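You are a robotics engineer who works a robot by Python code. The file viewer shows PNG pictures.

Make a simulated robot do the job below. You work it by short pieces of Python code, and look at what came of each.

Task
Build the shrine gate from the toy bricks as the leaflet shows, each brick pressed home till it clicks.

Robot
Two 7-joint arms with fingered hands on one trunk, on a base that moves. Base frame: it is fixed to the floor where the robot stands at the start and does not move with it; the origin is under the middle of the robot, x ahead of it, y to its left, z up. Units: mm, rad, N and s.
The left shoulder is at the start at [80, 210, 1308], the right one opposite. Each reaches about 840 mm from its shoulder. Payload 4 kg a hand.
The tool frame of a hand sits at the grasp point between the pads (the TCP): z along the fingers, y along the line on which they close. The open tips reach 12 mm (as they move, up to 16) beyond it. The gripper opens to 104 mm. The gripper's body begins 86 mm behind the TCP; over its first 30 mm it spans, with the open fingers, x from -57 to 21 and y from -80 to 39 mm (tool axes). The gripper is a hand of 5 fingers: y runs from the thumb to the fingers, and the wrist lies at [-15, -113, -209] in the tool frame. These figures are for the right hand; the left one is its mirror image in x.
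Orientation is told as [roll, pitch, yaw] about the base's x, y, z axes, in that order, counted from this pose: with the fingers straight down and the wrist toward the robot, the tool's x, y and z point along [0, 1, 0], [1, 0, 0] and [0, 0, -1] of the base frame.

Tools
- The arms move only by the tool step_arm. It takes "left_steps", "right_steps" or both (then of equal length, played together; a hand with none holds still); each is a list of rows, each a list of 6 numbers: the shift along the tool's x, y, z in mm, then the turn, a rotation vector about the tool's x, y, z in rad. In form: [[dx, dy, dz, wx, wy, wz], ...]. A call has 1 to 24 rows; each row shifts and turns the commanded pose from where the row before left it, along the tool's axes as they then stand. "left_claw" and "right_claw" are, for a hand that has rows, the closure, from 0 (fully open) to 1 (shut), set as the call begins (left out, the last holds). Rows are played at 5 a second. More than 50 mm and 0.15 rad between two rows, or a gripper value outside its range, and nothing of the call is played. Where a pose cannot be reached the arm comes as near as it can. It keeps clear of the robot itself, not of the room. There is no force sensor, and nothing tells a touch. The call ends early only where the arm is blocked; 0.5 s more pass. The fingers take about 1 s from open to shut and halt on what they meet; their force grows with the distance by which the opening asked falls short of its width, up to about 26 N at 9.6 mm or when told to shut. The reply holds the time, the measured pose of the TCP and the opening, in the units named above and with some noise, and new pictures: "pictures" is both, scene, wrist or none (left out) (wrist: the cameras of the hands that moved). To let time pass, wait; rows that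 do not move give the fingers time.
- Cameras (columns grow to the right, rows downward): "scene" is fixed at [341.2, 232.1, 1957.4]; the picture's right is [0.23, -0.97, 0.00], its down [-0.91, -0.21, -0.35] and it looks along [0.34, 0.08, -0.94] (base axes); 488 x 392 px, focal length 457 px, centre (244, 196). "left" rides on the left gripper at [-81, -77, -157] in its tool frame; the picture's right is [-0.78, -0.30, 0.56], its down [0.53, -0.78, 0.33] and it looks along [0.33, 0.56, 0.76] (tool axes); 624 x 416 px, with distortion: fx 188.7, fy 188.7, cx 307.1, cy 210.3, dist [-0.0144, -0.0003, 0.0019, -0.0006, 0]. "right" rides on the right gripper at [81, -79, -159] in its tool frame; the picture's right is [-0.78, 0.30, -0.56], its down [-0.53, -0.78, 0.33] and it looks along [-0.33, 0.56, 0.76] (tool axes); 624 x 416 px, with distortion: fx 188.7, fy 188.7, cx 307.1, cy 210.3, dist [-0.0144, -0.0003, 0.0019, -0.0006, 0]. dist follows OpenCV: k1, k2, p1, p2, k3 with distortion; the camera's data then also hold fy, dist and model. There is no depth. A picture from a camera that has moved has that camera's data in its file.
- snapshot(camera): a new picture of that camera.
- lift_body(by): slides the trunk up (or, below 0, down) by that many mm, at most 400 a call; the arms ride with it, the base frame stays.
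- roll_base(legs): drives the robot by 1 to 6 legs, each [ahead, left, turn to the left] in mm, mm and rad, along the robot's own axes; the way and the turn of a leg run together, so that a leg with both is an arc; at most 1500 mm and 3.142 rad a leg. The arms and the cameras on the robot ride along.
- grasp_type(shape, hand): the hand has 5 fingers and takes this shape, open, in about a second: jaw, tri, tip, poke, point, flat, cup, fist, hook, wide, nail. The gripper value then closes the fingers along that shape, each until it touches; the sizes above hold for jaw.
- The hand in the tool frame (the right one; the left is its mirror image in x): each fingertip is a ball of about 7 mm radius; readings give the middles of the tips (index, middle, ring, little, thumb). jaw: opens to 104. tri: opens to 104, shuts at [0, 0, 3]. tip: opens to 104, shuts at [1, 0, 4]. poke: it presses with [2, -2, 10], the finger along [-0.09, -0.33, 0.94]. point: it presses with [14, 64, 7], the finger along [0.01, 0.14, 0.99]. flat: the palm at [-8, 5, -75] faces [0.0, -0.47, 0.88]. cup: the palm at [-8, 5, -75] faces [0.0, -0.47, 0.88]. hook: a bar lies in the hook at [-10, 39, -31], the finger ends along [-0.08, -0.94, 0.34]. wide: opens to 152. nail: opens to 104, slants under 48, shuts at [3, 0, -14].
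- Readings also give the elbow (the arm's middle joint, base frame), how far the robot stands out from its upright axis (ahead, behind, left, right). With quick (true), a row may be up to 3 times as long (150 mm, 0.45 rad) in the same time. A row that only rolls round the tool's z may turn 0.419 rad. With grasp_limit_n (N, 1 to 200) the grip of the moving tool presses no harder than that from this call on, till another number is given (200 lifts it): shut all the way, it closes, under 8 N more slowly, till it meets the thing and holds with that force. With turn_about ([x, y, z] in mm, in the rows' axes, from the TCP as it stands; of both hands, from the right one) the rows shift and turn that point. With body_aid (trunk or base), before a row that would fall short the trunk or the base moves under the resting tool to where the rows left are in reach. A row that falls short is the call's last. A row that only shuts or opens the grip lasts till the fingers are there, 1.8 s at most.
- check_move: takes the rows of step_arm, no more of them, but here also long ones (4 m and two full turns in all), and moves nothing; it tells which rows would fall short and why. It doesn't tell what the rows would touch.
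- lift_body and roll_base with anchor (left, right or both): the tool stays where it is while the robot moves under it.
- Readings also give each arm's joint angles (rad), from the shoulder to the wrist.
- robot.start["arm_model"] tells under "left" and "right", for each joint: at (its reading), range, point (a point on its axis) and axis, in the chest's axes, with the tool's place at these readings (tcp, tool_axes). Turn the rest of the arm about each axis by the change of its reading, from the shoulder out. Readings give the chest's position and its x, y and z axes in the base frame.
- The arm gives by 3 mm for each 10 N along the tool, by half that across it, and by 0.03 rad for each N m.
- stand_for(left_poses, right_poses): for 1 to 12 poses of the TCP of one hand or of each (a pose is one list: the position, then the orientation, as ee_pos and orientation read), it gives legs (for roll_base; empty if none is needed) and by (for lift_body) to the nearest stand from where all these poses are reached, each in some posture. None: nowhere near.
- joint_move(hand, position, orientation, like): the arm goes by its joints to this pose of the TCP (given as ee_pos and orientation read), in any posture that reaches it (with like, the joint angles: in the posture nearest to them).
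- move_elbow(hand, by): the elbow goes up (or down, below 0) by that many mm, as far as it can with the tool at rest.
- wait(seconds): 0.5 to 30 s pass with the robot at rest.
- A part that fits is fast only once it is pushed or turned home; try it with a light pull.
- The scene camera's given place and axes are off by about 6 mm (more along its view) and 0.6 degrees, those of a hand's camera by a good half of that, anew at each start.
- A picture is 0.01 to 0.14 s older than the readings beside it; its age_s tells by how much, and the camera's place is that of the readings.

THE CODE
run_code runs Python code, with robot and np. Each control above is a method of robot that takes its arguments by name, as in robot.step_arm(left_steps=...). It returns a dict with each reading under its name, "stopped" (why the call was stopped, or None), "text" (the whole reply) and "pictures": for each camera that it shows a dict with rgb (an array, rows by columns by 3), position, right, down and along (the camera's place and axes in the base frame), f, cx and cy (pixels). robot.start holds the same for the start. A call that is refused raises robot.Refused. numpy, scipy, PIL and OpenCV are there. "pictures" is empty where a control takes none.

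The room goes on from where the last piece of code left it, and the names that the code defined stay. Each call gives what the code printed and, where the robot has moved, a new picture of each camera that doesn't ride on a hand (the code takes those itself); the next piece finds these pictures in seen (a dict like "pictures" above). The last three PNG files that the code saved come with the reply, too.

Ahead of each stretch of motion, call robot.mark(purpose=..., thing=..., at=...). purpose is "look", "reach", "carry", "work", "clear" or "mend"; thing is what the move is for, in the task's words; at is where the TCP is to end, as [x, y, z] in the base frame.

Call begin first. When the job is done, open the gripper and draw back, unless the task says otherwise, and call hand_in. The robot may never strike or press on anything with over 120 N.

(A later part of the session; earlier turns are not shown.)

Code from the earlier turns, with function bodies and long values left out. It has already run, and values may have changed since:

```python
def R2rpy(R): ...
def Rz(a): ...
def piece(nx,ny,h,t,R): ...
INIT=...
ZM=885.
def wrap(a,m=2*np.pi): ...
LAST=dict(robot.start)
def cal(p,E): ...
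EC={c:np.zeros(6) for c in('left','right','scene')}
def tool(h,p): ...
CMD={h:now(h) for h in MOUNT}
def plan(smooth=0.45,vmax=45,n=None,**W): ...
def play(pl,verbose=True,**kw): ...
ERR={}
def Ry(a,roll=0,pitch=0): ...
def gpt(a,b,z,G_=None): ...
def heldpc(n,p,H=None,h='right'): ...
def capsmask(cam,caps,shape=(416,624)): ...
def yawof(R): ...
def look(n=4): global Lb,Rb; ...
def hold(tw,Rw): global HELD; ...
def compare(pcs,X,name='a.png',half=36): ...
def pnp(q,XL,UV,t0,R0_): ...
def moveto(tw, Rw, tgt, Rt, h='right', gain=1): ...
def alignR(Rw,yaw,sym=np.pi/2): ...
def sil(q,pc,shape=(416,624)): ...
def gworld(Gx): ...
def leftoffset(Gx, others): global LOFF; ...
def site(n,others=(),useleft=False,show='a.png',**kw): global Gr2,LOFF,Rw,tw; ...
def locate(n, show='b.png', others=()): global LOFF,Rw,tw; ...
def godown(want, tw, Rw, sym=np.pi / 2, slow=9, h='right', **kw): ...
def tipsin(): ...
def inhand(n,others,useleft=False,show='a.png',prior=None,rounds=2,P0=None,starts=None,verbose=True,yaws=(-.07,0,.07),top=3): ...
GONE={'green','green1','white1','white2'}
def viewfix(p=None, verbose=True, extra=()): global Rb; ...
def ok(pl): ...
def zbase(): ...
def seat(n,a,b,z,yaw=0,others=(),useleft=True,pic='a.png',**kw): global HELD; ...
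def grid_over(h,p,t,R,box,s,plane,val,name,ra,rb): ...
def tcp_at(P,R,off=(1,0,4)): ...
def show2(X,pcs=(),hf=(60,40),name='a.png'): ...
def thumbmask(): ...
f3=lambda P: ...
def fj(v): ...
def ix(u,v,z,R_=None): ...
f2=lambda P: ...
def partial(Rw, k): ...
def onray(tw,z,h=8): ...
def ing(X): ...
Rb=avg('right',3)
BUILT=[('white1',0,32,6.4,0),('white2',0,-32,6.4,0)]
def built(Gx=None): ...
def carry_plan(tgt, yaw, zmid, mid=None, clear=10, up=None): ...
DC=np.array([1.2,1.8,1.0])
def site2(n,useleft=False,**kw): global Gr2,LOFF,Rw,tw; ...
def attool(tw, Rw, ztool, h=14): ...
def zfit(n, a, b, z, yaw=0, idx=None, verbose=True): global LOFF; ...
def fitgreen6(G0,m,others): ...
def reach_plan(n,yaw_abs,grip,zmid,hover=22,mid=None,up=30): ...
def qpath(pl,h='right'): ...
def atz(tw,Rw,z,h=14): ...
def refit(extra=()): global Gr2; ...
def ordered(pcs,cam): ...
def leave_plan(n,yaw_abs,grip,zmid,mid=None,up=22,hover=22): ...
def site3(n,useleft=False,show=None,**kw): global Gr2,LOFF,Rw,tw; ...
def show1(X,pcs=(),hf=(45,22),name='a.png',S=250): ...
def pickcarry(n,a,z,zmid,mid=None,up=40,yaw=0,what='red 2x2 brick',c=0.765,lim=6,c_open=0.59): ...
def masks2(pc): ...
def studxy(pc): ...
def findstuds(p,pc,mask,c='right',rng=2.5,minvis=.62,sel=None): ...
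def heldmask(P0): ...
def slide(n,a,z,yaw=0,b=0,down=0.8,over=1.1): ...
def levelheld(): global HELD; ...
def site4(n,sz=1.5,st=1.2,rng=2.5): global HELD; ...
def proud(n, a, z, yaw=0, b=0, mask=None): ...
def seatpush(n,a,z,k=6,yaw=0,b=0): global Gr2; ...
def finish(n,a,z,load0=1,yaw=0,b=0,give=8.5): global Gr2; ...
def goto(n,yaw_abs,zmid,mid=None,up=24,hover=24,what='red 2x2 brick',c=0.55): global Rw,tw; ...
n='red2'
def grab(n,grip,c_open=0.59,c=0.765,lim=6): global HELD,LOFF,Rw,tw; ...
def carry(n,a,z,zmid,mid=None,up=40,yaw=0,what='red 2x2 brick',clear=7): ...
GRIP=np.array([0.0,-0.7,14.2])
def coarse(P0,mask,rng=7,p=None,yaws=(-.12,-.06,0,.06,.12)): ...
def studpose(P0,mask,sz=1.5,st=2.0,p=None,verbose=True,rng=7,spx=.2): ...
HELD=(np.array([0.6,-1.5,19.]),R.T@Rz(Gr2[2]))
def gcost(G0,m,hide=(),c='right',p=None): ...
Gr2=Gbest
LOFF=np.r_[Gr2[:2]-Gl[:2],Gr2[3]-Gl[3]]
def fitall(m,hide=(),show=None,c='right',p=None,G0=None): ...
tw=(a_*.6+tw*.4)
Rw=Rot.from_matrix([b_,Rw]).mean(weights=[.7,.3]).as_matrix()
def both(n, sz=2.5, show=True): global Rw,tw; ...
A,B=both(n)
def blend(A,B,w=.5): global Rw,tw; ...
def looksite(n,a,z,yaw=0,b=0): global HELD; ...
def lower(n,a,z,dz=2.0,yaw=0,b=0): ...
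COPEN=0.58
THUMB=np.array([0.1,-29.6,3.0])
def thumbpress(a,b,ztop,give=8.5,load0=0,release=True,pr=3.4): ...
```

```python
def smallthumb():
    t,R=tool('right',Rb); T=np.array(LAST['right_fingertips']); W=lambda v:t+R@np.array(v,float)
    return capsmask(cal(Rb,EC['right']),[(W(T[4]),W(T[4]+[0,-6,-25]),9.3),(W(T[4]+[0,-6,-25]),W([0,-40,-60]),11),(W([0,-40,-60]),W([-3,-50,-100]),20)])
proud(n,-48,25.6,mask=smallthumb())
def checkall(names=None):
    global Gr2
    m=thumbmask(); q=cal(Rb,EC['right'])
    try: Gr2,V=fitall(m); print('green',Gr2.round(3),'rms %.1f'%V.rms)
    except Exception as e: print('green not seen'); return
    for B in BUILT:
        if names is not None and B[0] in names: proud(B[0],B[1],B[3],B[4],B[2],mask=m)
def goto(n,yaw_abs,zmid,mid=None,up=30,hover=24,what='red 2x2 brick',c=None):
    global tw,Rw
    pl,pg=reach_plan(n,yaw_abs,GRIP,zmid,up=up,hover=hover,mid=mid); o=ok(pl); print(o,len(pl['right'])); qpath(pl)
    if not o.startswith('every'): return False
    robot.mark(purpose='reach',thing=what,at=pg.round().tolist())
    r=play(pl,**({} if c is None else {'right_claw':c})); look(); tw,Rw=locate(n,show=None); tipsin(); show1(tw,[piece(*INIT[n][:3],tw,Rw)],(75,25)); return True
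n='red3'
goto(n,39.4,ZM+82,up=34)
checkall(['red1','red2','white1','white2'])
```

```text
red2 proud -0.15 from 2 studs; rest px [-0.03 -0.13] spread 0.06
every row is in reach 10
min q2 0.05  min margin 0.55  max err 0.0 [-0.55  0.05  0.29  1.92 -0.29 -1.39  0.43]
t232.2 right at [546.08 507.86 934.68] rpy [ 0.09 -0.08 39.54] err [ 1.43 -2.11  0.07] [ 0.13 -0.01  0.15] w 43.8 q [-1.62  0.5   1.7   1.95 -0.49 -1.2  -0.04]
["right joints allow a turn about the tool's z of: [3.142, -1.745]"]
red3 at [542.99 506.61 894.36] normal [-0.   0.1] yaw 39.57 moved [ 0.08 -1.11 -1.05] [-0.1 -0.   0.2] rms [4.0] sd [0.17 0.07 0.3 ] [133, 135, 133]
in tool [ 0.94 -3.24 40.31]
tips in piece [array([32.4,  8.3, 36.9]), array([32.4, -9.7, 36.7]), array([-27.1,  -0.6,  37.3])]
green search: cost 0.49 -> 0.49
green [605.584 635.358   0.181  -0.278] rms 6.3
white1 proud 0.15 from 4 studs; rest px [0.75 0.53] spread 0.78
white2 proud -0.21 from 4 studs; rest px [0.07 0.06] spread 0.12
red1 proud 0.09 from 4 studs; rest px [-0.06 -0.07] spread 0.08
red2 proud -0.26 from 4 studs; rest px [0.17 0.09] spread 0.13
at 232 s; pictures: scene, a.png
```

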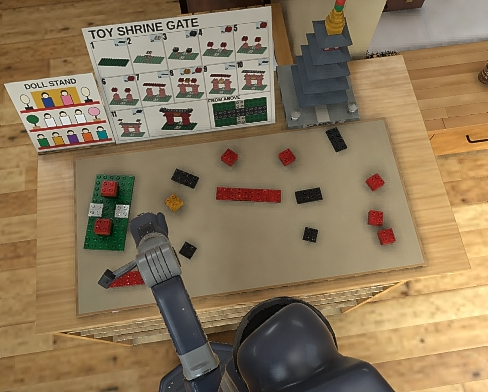

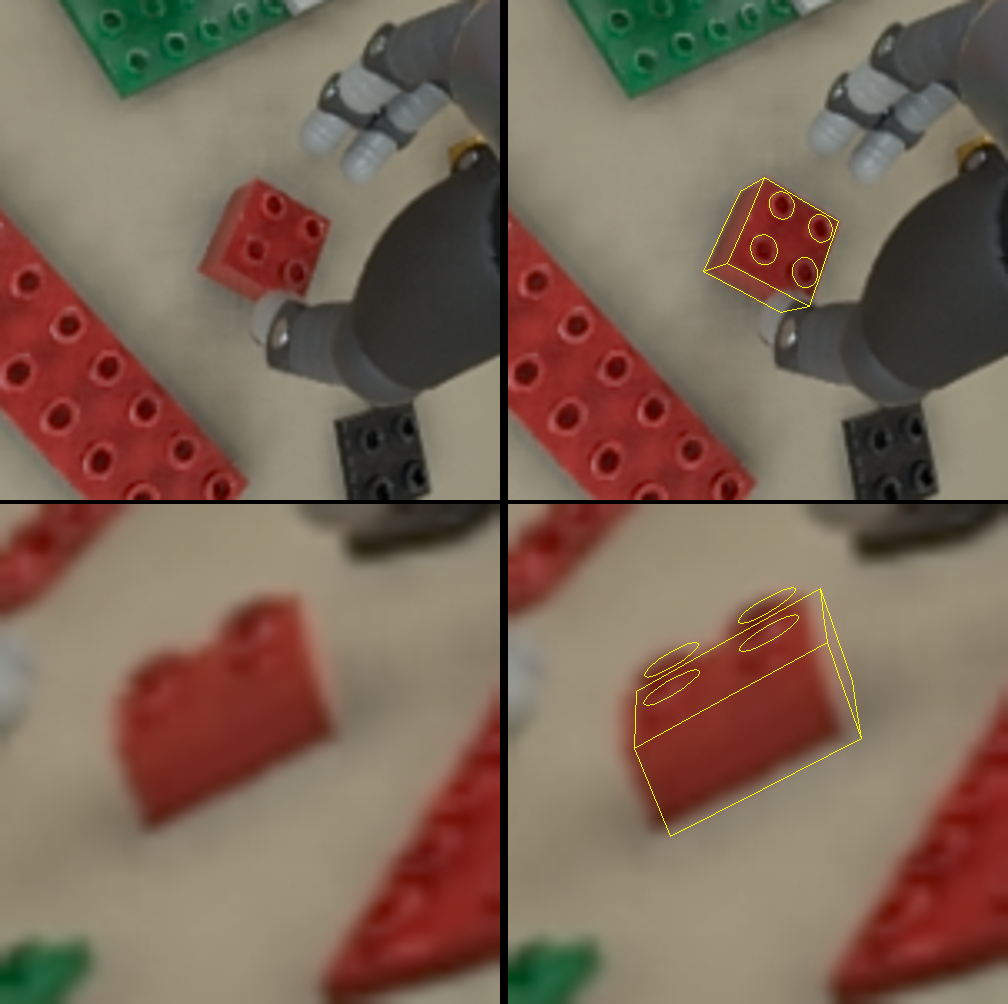

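```python
def carry(n,a,z,zmid,mid=None,up=40,yaw=0,what='red 2x2 brick',clear=9):
    global A,B
    robot.mark(purpose='carry',thing=what,at=(gpt(a,0,ZM+z,Gr2)+[0,0,HELD[0][2]]).round().tolist())
    pl=carry_plan(gpt(a,0,ZM+z+4.5,Gr2),Gr2[2]+yaw,zmid,mid=mid,up=up,clear=clear); o=ok(pl); print(o,len(pl['right'])); qpath(pl)
    if not o.startswith('every'): return False
    r=play(pl); print(r['right_fingertips'])
    A,B=both(n); return True
def carry_plan(tgt,yaw,zmid,mid=None,clear=10,up=None):
    Rh=Ry(yaw); dy=wrap(yawof(Rh@HELD[1])-Gr2[2],np.pi/2); Rh=Ry(yaw-dy)
    hv=tgt+[0,0,clear]-Rh@HELD[0]+DC; p,R=CMD['right']; y0=R2rpy(R)[2]; W=[]
    if up: W.append((p+[0,0,8],R,8)); W.append((p+[0,0,up],R,25))
    d=hv-p; d[2]=0; L=np.linalg.norm(d); e=d/L; zmid=max(zmid,hv[2]+12)
    if mid is not None: W+=[(np.r_[m_[:2],zmid],Ry(m_[2])) for m_ in mid]
    else: W.append((np.r_[(p+d*.4)[:2],zmid],Ry(y0+(yaw-dy-y0)*.4)))
    W+= [(np.r_[(hv-e*min(20,L*.15))[:2],hv[2]+16],Rh),(hv,Rh,12)]
    return plan(right=W)
GRIP=np.array([0.2,-0.9,17.0])
if grab(n,GRIP): carry(n,48,44.8,ZM+95,up=50)
```

```text
["right joints allow a turn about the tool's z of: [3.142, -1.745]"]
t234.7 right at [542.08 506.98 910.68] rpy [ 0.15  0.   39.46] err [-0.3  -2.16 -0.62] [0.11 0.1  0.04] w 27.7 q [-1.7   0.48  1.79  1.9  -0.47 -1.12 -0.01]
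["right joints allow a turn about the tool's z of: [3.142, -1.745]"]
[[9.7, 20.3, 3.9], [-9.9, 19.3, 3.8], [-25.3, -6.3, -61.2], [-36.2, -8.4, -67.3], [0.8, -23.9, 3.4]]
studs 3 score 0.77 res px [-0.  -0.  -0.3 -0.1  0.3  0.2]
in tool [ 0.2 -1.4 16.3] prior z 16.7 tilt [-0.3  0.4]
every row is in reach 11
min q2 0.86  min margin 0.47  max err 0.0 [-0.83  0.98  1.16  1.19 -1.19 -1.11  0.54]
t237.4 right at [655.05 643.48 968.28] rpy [ 0.15 -0.14 12.66] err [-0.37 -2.4  -2.73] [ 0.17 -0.11  0.16] w 27.2 q [-0.83  0.96  1.15  1.22 -1.16 -1.11  0.53]
["right joints allow a turn about the tool's z of: [1.222, -2.443]"]
[[9.7, 20.3, 3.9], [-9.9, 19.3, 3.8], [-24.7, -3.7, -65.9], [-36.9, -4.4, -71.2], [-1.0, -22.7, 2.4]]
studs 3 score 0.75 res px [ 0.  0.  0.  0. -0. -0.]
green [604.83  636.095   0.179  -0.551] | piece [49.55 -2.21 56.99] yaw 1.36 tilt a,b [-0.6  0.6] in tool [-0.51 -1.24 16.42]
   outline: [48.03 -1.05 58.74] yaw 1.33 tilt a,b [ 0.8 -0.3]
at 237 s; pictures: scene, a.png
```

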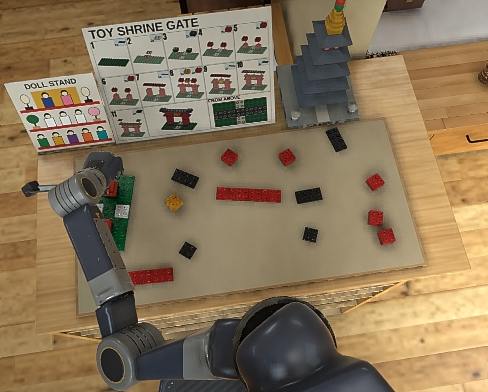

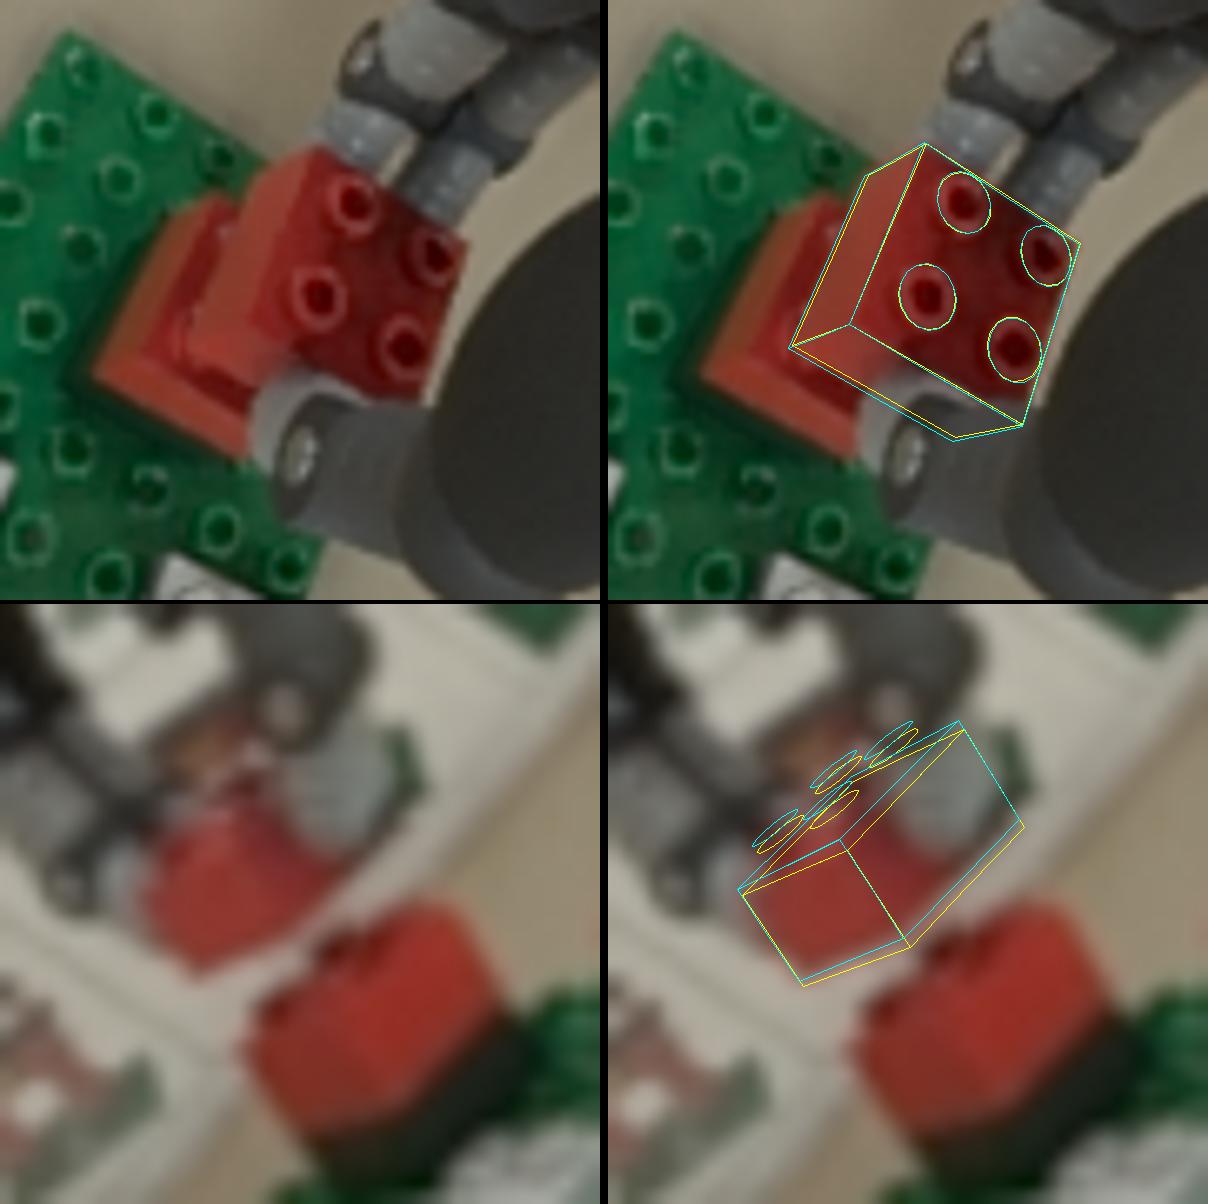

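```python
def offs(n,a,z,zz,b=0): return ing(atz(tw,Rw,ZM+Gr2[3]+z+zz,h=INIT[n][2]+4.5))[:2]-[a,b]
def settle(n,a,z,yaw=0,b=0):
    lower(n,a,z,dz=1.8,yaw=yaw,b=b)
    for i in range(3):
        e=min(np.linalg.norm(offs(n,a,z,zz,b)) for zz in(3.0,3.5,4.0,4.5)); dy=abs(np.degrees(wrap(yawof(Rw)-Gr2[2]-yaw,np.pi/2)))
        if e<0.55 and dy<1.6: break
        if e>6 or i==2: print('NOT CENTRED'); return None
        slide(n,a,z,yaw,b,down=0.7,over=1.1)
    return seatpush(n,a,z,3.5,yaw,b)
blend(A,B,.4); res=settle(n,48,44.8)
```

```text
t238.6 right at [654.71 645.64 959.89] rpy [ 0.34 -0.06 11.3 ] err [ 0.51 -1.69 -0.03] [ 0.11 -0.03  0.15] w 27.4 q [-0.83  0.96  1.17  1.19 -1.19 -1.09  0.58]
["right joints allow a turn about the tool's z of: [1.047, -2.443]"]
[[9.7, 20.3, 3.9], [-7.8, 19.1, 4.1], [-25.4, -3.7, -65.4], [-37.4, -5.2, -70.7], [-0.1, -23.0, 2.5]]
studs 3 score 0.73 res px [ 0.   0.1 -0.2  0.   0.1 -0.1]
green [604.881 636.443   0.177  -0.252] | piece [48.41  0.96 49.37] yaw -0.35 tilt a,b [-0.   0.6] in tool [ 0.65 -2.27 15.37]
 if 2.8 proud: [1.31 0.1 ] if 4.5 proud: [0.44 0.92]
t239.3 right at [652.87 643.28 958.99] rpy [ 0.3   0.06 11.43] err [-0.98 -3.02 -0.23] [ 0.05  0.07 -0.07] w 28.4 q [-0.84  0.96  1.17  1.19 -1.18 -1.09  0.57]
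["right joints allow a turn about the tool's z of: [1.047, -2.443]"]
[[9.3, 19.2, 4.8], [-9.3, 18.5, 3.7], [-24.8, -5.2, -66.2], [-37.2, -5.3, -71.1], [-0.1, -23.0, 2.5]]
studs 3 score 0.74 res px [ 0. -0. -0.  0. -0.  0.]
green [603.211 635.291   0.181   0.24 ] | piece [48.25 -0.69 48.27] yaw -0.55 tilt a,b [-0.1  0. ] in tool [ 0.36 -2.01 15.07]
 if 2.8 proud: [ 0.59 -1.03] if 4.5 proud: [-0.28 -0.19]
t239.9 right at [653.98 644.09 957.59] rpy [ 0.33 -0.12 11.4 ] err [ 0.14 -2.21  1.87] [ 0.11 -0.09 -0.11] w 28.7 q [-0.84  0.96  1.17  1.19 -1.18 -1.09  0.58]
["right joints allow a turn about the tool's z of: [1.047, -2.443]"]
[[8.0, 19.5, 3.6], [-9.3, 18.5, 3.7], [-24.8, -5.2, -66.2], [-37.2, -5.3, -71.1], [-0.1, -23.0, 2.5]]
[604.721 635.725   0.18   -0.568] went down 0.6 of 3.5
red3 proud 3.61 from 3 studs; rest px [-0.07 -0.22] spread 0.18
at 240 s; pictures: scene, a.png
```

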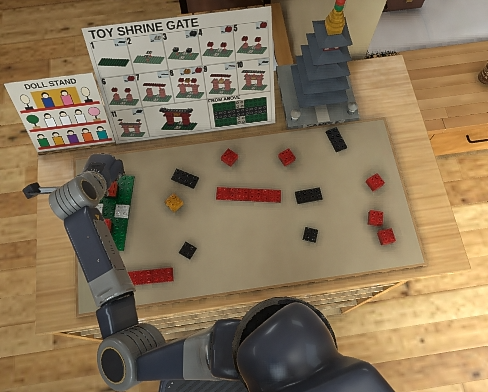

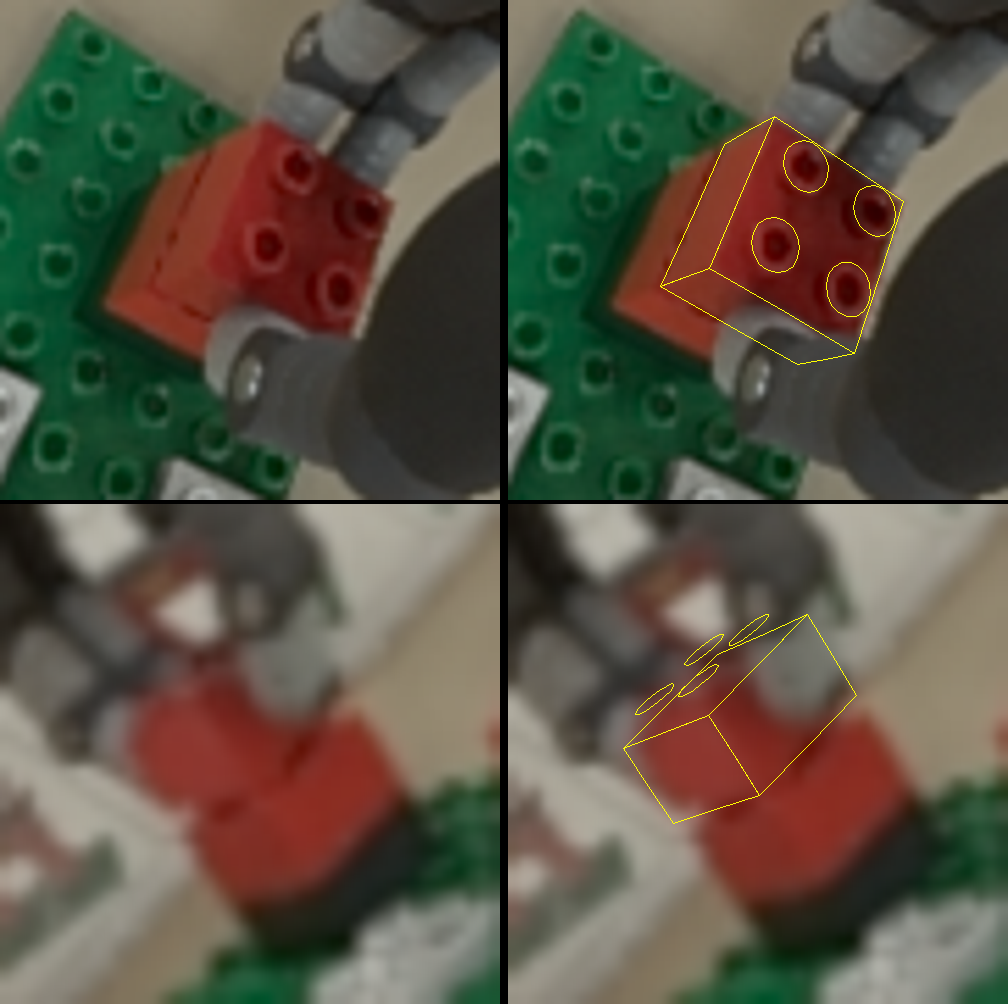

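```python
def finish(n,a,z,load0=1,yaw=0,b=0,give=7.5):
    global Gr2
    r=thumbpress(a,b,z+INIT[n][2],load0=load0,give=give)
    BUILT.append((n,a,b,z,yaw)); GONE.add(n)
    look(); Gr2,V=fitall(thumbmask(),[built()[-1]]); t,R=tool('right',Rb); th=ing(t+R@np.array(r['right_fingertips'][4]))
    print(Gr2.round(3),'thumb',th,'over the seated top %.1f'%(th[2]-z-INIT[n][2]),'give %.1f'%(ERR['right'][0][2]-Gr2[3]))
    pr=proud(n,a,z,yaw,b,mask=smallthumb()); show1(built()[-1]['t'],[built()[-1]]); return pr
pr=finish(n,48,44.8,load0=3)
```

```text
t242.7 right at [681.51 650.92 970.62] rpy [ 0.59  0.11 11.74] err [ 0.68 -1.41  9.15] [0.55 0.22 0.24] w 43.7 q [-0.73  1.    1.13  1.11 -1.18 -1.08  0.54]
["right joints allow a turn about the tool's z of: [1.047, -2.269]"]
[[9.0, 28.6, 3.6], [-9.1, 28.6, 3.7], [-24.9, -7.0, -55.3], [-35.7, -8.2, -61.2], [0.5, -29.0, 2.9]]
[604.435 636.87    0.179  -0.56 ] thumb [49.34 -0.13 72.93] over the seated top 8.9 give 9.7
red3 proud -0.03 from 2 studs; rest px [-0.01 -0.06] spread 0.13
at 243 s; pictures: scene, a.png
```

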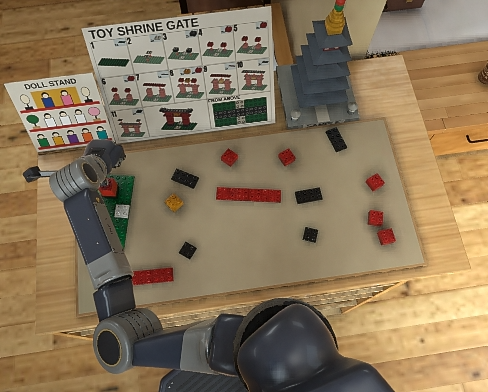

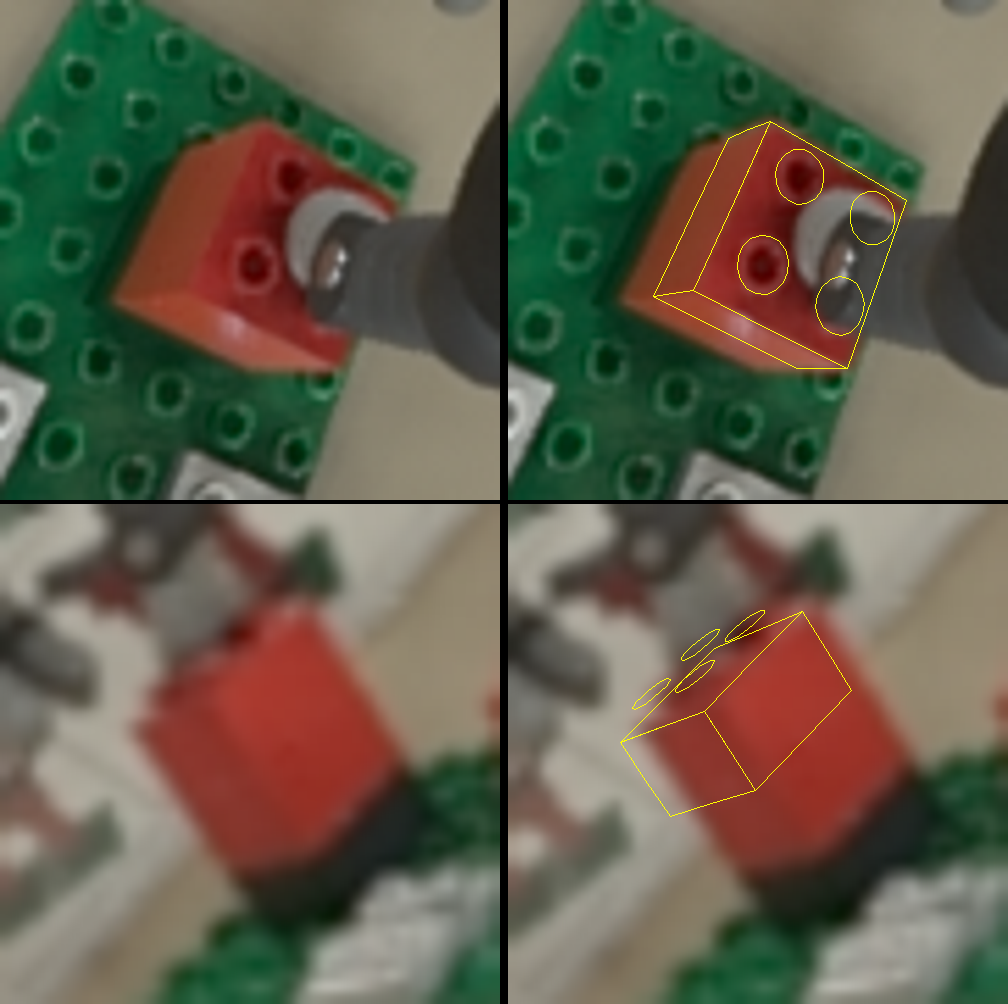

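```python
n='red4'
goto(n,-23.4,ZM+100,up=30)
```

```text
every row is in reach 12
min q2 0.85  min margin 0.88  max err 0.0 [-0.41  0.85  1.28  1.37 -1.14 -1.09  0.56]
t246.2 right at [812.11 385.   935.5 ] rpy [ -0.03   0.4  -23.29] err [-0.23 -1.69 -1.91] [0.13 0.38 0.1 ] w 43.7 q [-0.42  0.88  1.32  1.38 -1.14 -1.07  0.52]
["right joints allow a turn about the tool's z of: [1.571, -2.967]"]
red4 at [809.09 384.59 894.58] normal [-0.1 -0. ] yaw 66.31 moved [-1.3  -0.83 -0.83] [ 0.  -0.1 -0.3] rms [3.8] sd [0.11 0.22 0.35] [109, 110, 111]
in tool [-1.54 -2.33 40.94]
tips in piece [array([ 10.8, -31.1,  37.1]), array([ -7.3, -31.3,  37. ]), array([ 1.3, 27.1, 38.5])]
at 246 s; pictures: scene, a.png
```

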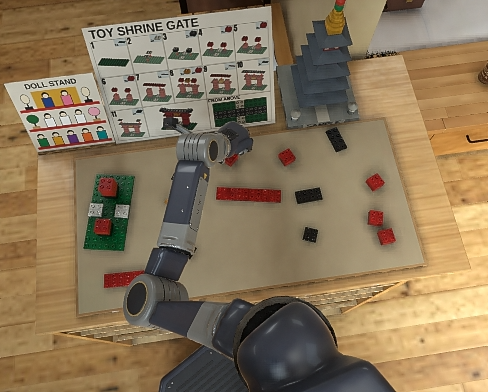

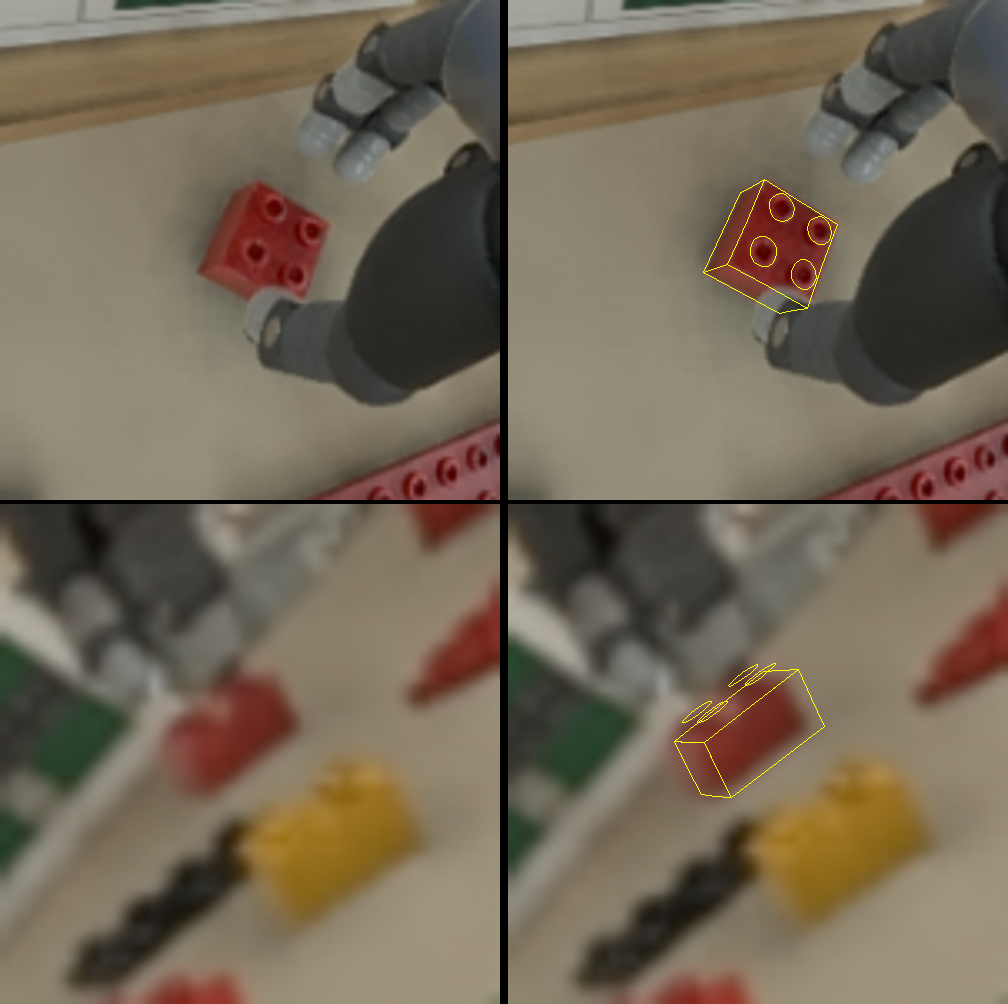

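```python
def grab(n,grip,c=0.765,lim=6):
    global tw,Rw,HELD,LOFF
    zmat=tw[2]
    r=godown(grip,tw,Rw,sym=np.pi if INIT[n][0]>2 else np.pi/2,verbose=False)
    p,R=CMD['right']; r=play({'right':[(p,R)]*3},right_claw=c,grasp_limit_n=lim); print(r['right_fingertips'])
    look(); t,R=tool('right',Rb); zt_=.5*grip[2]+.5*(t[2]-zmat); HELD=(np.r_[grip[:2],zt_],R.T@Rz(yawof(Rw)))
    P0=heldpc(n,Rb); tw,Rw,S=studpose(P0,heldmask(P0),.8,1.0,rng=4); hold(tw,Rw); print('in tool',HELD[0].round(1),'prior z %.1f'%zt_,'tilt',np.degrees(Rw[:2,2]).round(1))
    good=len(S)>=2 and 19<r['right_grip_width']<31 and np.linalg.norm(HELD[0]-grip)<4
    if not good: print('GRIP DOUBTFUL'); show1(tw,[piece(*INIT[n][:3],tw,Rw)])
    return good
if grab(n,GRIP): carry(n,-48,44.8,ZM+98,up=45)
```

```text
["right joints allow a turn about the tool's z of: [1.571, -2.967]"]
t249.1 right at [810.82 386.62 912.38] rpy [ -0.09   0.33 -23.66] err [ 0.77  0.88 -1.12] [0.05 0.34 0.13] w 30.4 q [-0.42  0.84  1.34  1.34 -1.14 -1.03  0.58]
["right joints allow a turn about the tool's z of: [1.571, -2.967]"]
[[8.2, 20.4, 3.1], [-8.5, 19.8, 4.4], [-24.5, -6.7, -61.9], [-35.4, -7.1, -67.1], [-0.7, -22.0, 2.6]]
studs 3 score 0.77 res px [-0.  0. -0. -0.  0.  0.]
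in tool [ 0.1 -0.5 17.4] prior z 17.4 tilt [-0.   0.2]
every row is in reach 15
min q2 0.78  min margin 0.72  max err 0.0 [-1.15  0.9   1.21  1.4  -1.24 -1.23  0.69]
t253.0 right at [560.82 626.91 972.13] rpy [-0.02 -0.15 11.  ] err [ 1.9  -3.2   0.04] [ 0.01 -0.15  0.19] w 28.9 q [-1.16  0.89  1.21  1.42 -1.22 -1.23  0.68]
["right joints allow a turn about the tool's z of: [1.92, -3.491]"]
[[9.0, 20.3, 4.1], [-8.1, 19.4, 3.8], [-24.6, -4.0, -65.8], [-37.1, -5.4, -71.6], [-0.7, -23.4, 2.9]]
studs 3 score 0.72 res px [-0.1  0.   0.1 -0.1 -0.   0.1]
green [605.98  635.306   0.18    0.773] | piece [-47.45  -0.63  58.42] yaw -0.22 tilt a,b [0.  1.5] in tool [-0.45 -1.56 17.52]
   outline: [-48.04   0.8   59.75] yaw 0.35 tilt a,b [-0.2 -0.6]
at 253 s; pictures: scene, a.png
```

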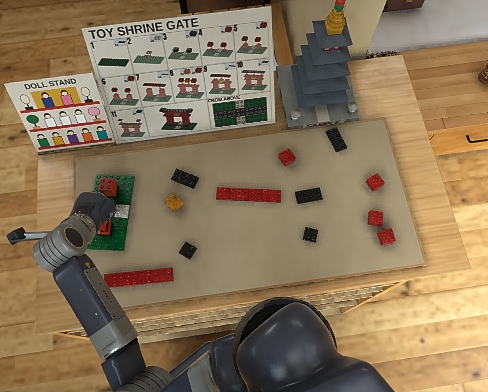

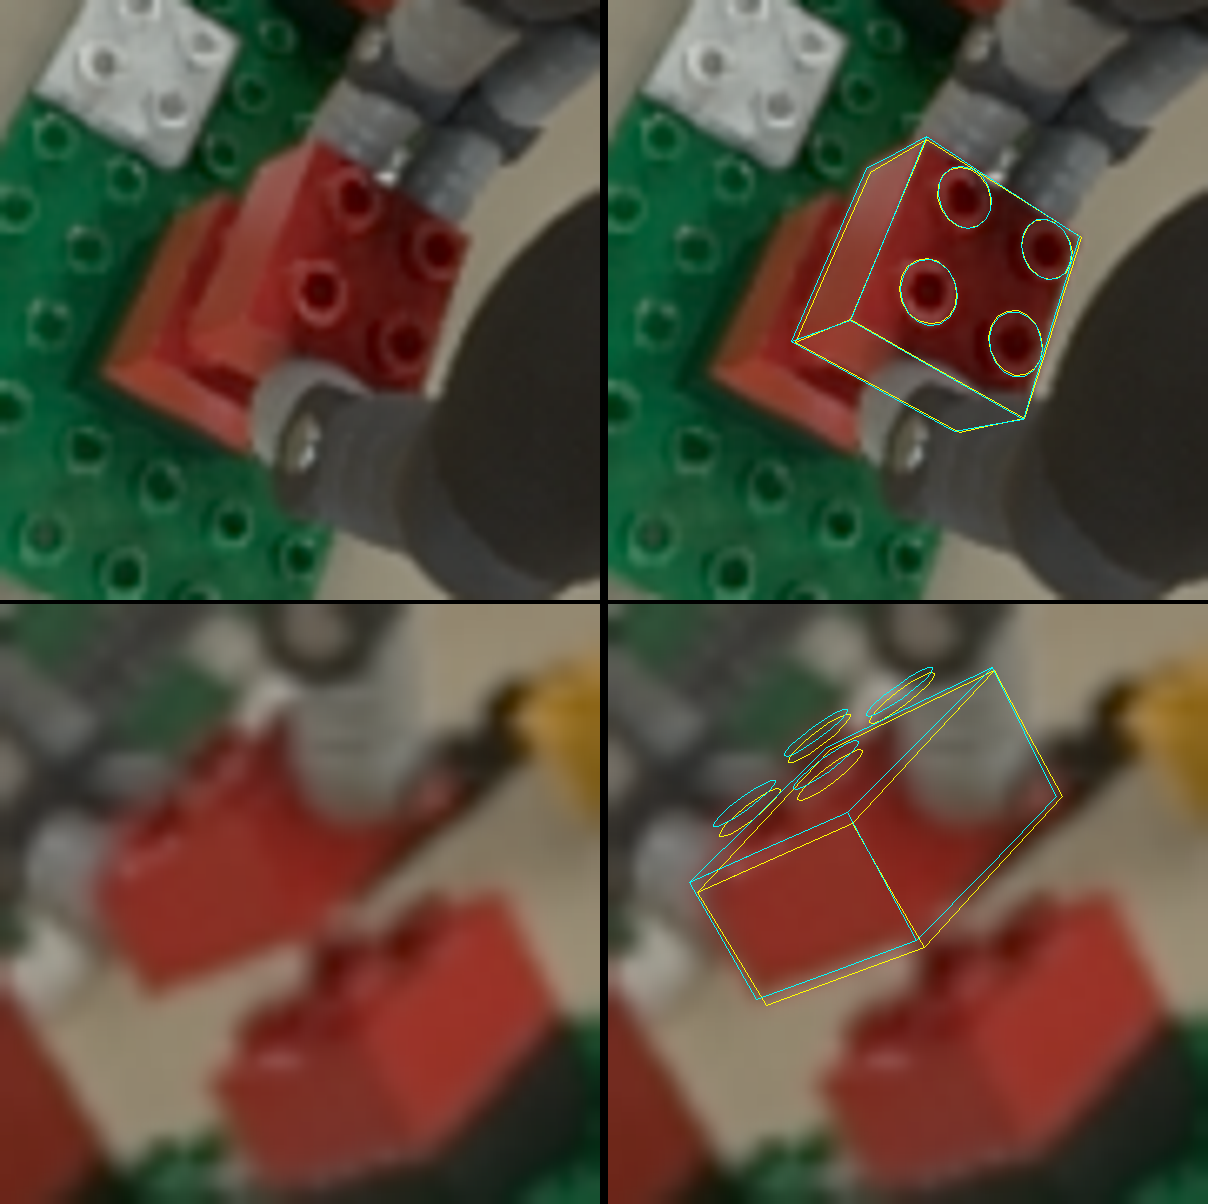

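```python
def place(n,a,z,yaw=0,w=.5):
    blend(A,B,w); res=settle(n,a,z,yaw)
    if res is None or res[1] is None or res[1]>4.0: print('CHECK'); return False
    pr=finish(n,a,z,load0=max(1,min(3.5,res[0])),yaw=yaw)
    return pr is not None and abs(pr)<0.9
place(n,-48,44.8)
```

```text
t254.2 right at [558.5  627.84 960.94] rpy [ 0.47 -0.15 10.94] err [-0.22 -2.02  1.34] [ 0.09 -0.23  0.19] w 28.9 q [-1.16  0.87  1.22  1.41 -1.21 -1.2   0.7 ]
["right joints allow a turn about the tool's z of: [1.745, -3.491]"]
[[9.0, 20.3, 4.1], [-7.7, 19.4, 4.4], [-24.6, -4.0, -65.8], [-37.1, -5.4, -71.6], [-0.7, -23.4, 2.9]]
studs 3 score 0.72 res px [-0.1 -0.   0.1 -0.1 -0.   0.1]
green [603.91  636.552   0.177   0.737] | piece [-48.15  -0.4   48.06] yaw -0.01 tilt a,b [0.2 0.4] in tool [ 0.07 -1.96 16.73]
 if 2.8 proud: [ 0.09 -0.63] if 4.5 proud: [-0.78  0.2 ]
t254.8 right at [558.27 627.99 959.12] rpy [ 0.5  -0.18 10.96] err [-0.46 -1.87  3.02] [ 0.14 -0.25  0.22] w 28.9 q [-1.16  0.87  1.22  1.4  -1.21 -1.2   0.7 ]
["right joints allow a turn about the tool's z of: [1.745, -3.491]"]
[[9.6, 20.9, 2.4], [-9.1, 19.0, 3.8], [-24.6, -4.0, -65.8], [-37.1, -5.4, -71.6], [-0.7, -23.4, 2.9]]
[603.581 636.38    0.179  -0.451] went down 0.6 of 3.5
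red4 proud 2.84 from 3 studs; rest px [0.01 0.02] spread 0.08
t257.3 right at [585.66 633.55 970.3 ] rpy [ 0.5   0.22 11.01] err [-0.24 -1.59 10.  ] [0.45 0.31 0.26] w 44.5 q [-1.06  0.92  1.2   1.36 -1.2  -1.18  0.64]
["right joints allow a turn about the tool's z of: [1.571, -3.142]"]
[[9.1, 29.3, 3.5], [-8.3, 28.7, 3.8], [-24.5, -7.1, -55.6], [-35.9, -7.6, -61.4], [-0.5, -28.3, 3.3]]
[603.636 636.584   0.178  -0.294] thumb [-46.53  -0.7   71.98] over the seated top 8.0 give 10.3
red4 proud -4.02 from 2 studs; rest px [-0.61 -0.01] spread 0.60
at 257 s; pictures: scene, a.png
```

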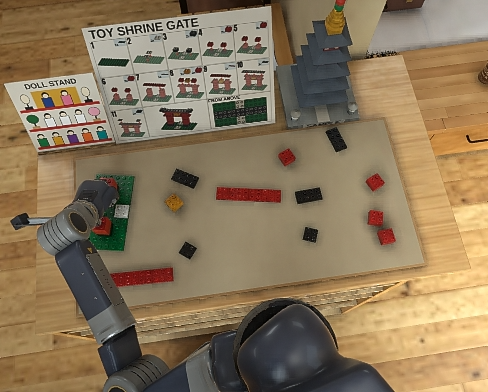

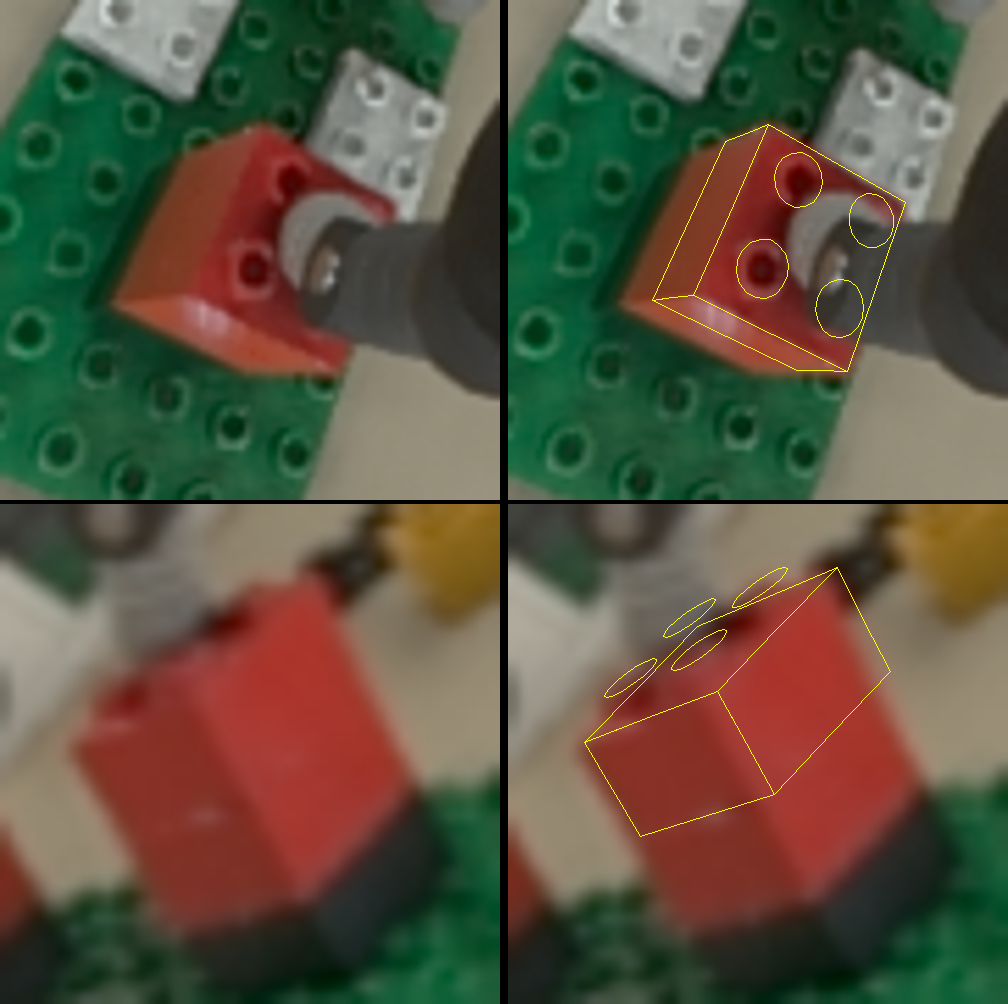

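```python
n='red5'
goto(n,-45.6,ZM+105,up=32)
```

```text
every row is in reach 16
min q2 0.87  min margin 0.81  max err 0.0 [-0.12  0.87  1.29  1.35 -1.22 -1.11  0.67]
t261.4 right at [843.52 245.91 935.17] rpy [ -0.14   0.09 -45.44] err [-2.43  0.65 -2.24] [-0.03  0.16  0.14] w 44.2 q [-0.14  0.89  1.34  1.37 -1.23 -1.09  0.65]
["right joints allow a turn about the tool's z of: [1.571, -3.142]"]
red5 at [842.26 245.29 895.48] normal [-0. -0.] yaw 44.72 moved [-2.    1.05  0.07] [ 0.  -0.   0.3] rms [4.1] sd [0.1  0.25 0.37] [114, 114, 114]
in tool [-1.23 -0.38 39.7 ]
tips in piece [array([ 10.4, -29.8,  36.1]), array([ -7. , -29.1,  35.9]), array([ 1.6, 30.1, 37. ])]
at 261 s; pictures: scene, a.png
```

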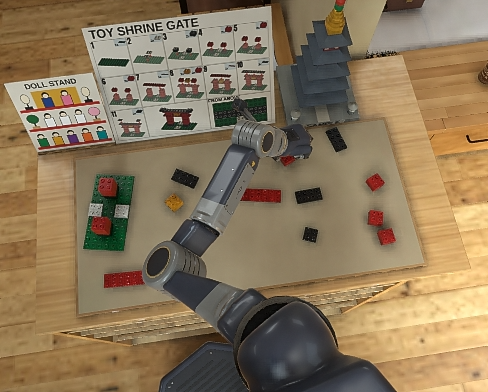

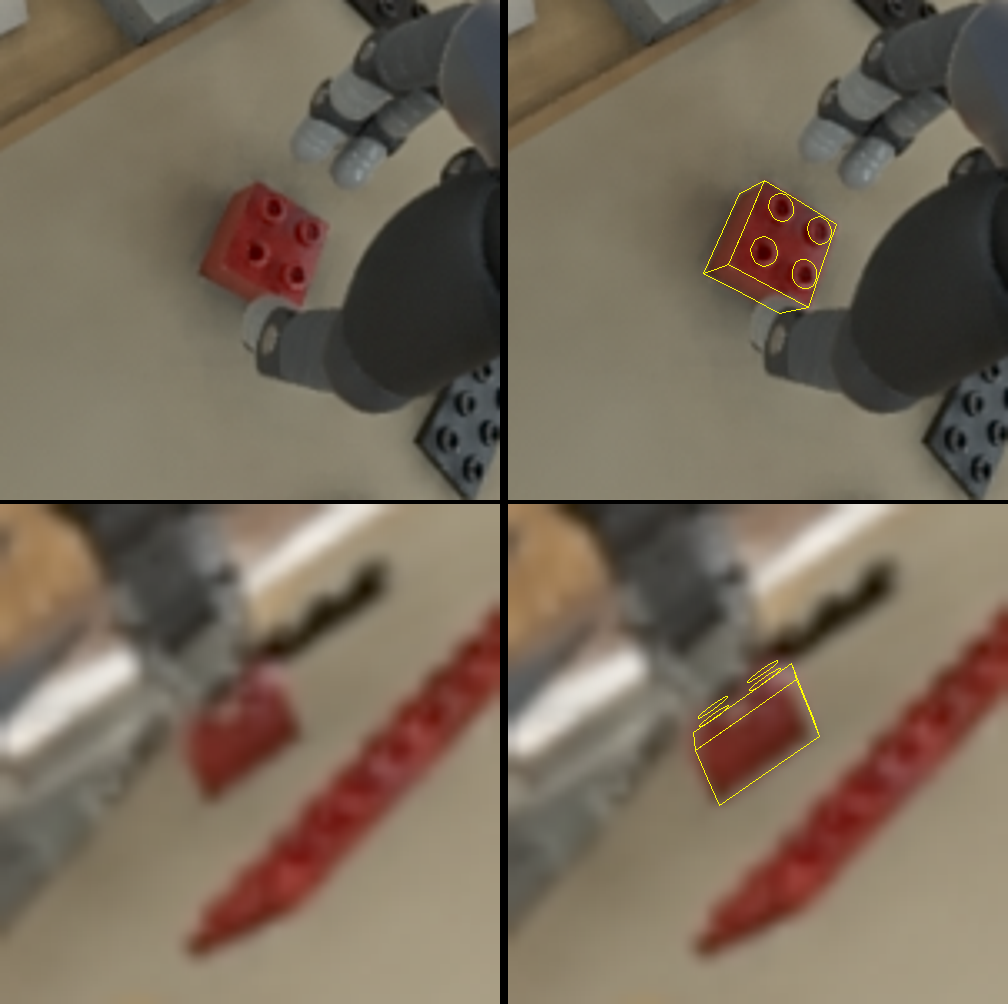

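```python
if grab(n,GRIP): carry(n,48,64.0,ZM+105,up=45)
```

```text
["right joints allow a turn about the tool's z of: [1.571, -3.142]"]
t264.1 right at [846.16 243.07 913.43] rpy [ -0.13   0.11 -45.42] err [ 0.97 -0.8  -1.28] [-0.01  0.17  0.  ] w 29.2 q [-0.14  0.87  1.37  1.33 -1.23 -1.04  0.68]
["right joints allow a turn about the tool's z of: [1.571, -3.142]"]
[[9.4, 19.4, 4.0], [-9.0, 21.4, 3.4], [-24.4, -6.8, -63.2], [-36.0, -7.6, -67.4], [-0.2, -22.7, 3.0]]
studs 4 score 0.75 res px [-0.1  0.  -0.3 -0.   0.1 -0.1  0.   0.1]
in tool [ 0.7 -1.3 17.6] prior z 17.5 tilt [0.5 0.1]
every row is in reach 17
min q2 0.81  min margin 0.86  max err 0.0 [-0.84  1.05  1.18  1.19 -1.29 -1.14  0.6 ]
t268.4 right at [652.66 644.34 991.2 ] rpy [0.33 0.02 8.82] err [-0.82 -1.99 -0.27] [ 0.33  0.07 -0.  ] w 28.9 q [-0.84  1.01  1.13  1.22 -1.23 -1.17  0.59]
["right joints allow a turn about the tool's z of: [1.222, -2.618]"]
[[9.4, 19.4, 4.0], [-9.0, 21.4, 3.4], [-25.1, -4.7, -66.2], [-36.4, -6.3, -71.2], [-0.2, -22.7, 3.0]]
studs 4 score 0.73 res px [-0.   0.1  0.2  0.2 -0.  -0.1  0.   0. ]
green [603.539 636.742   0.178  -0.054] | piece [48.88 -1.27 77.74] yaw 0.91 tilt a,b [-0.6  1.4] in tool [-0.17 -0.81 18.1 ]
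   outline: [51.25 -2.9  74.34] yaw 1.41 tilt a,b [-2.5  1.4]
at 268 s; pictures: scene, a.png
```

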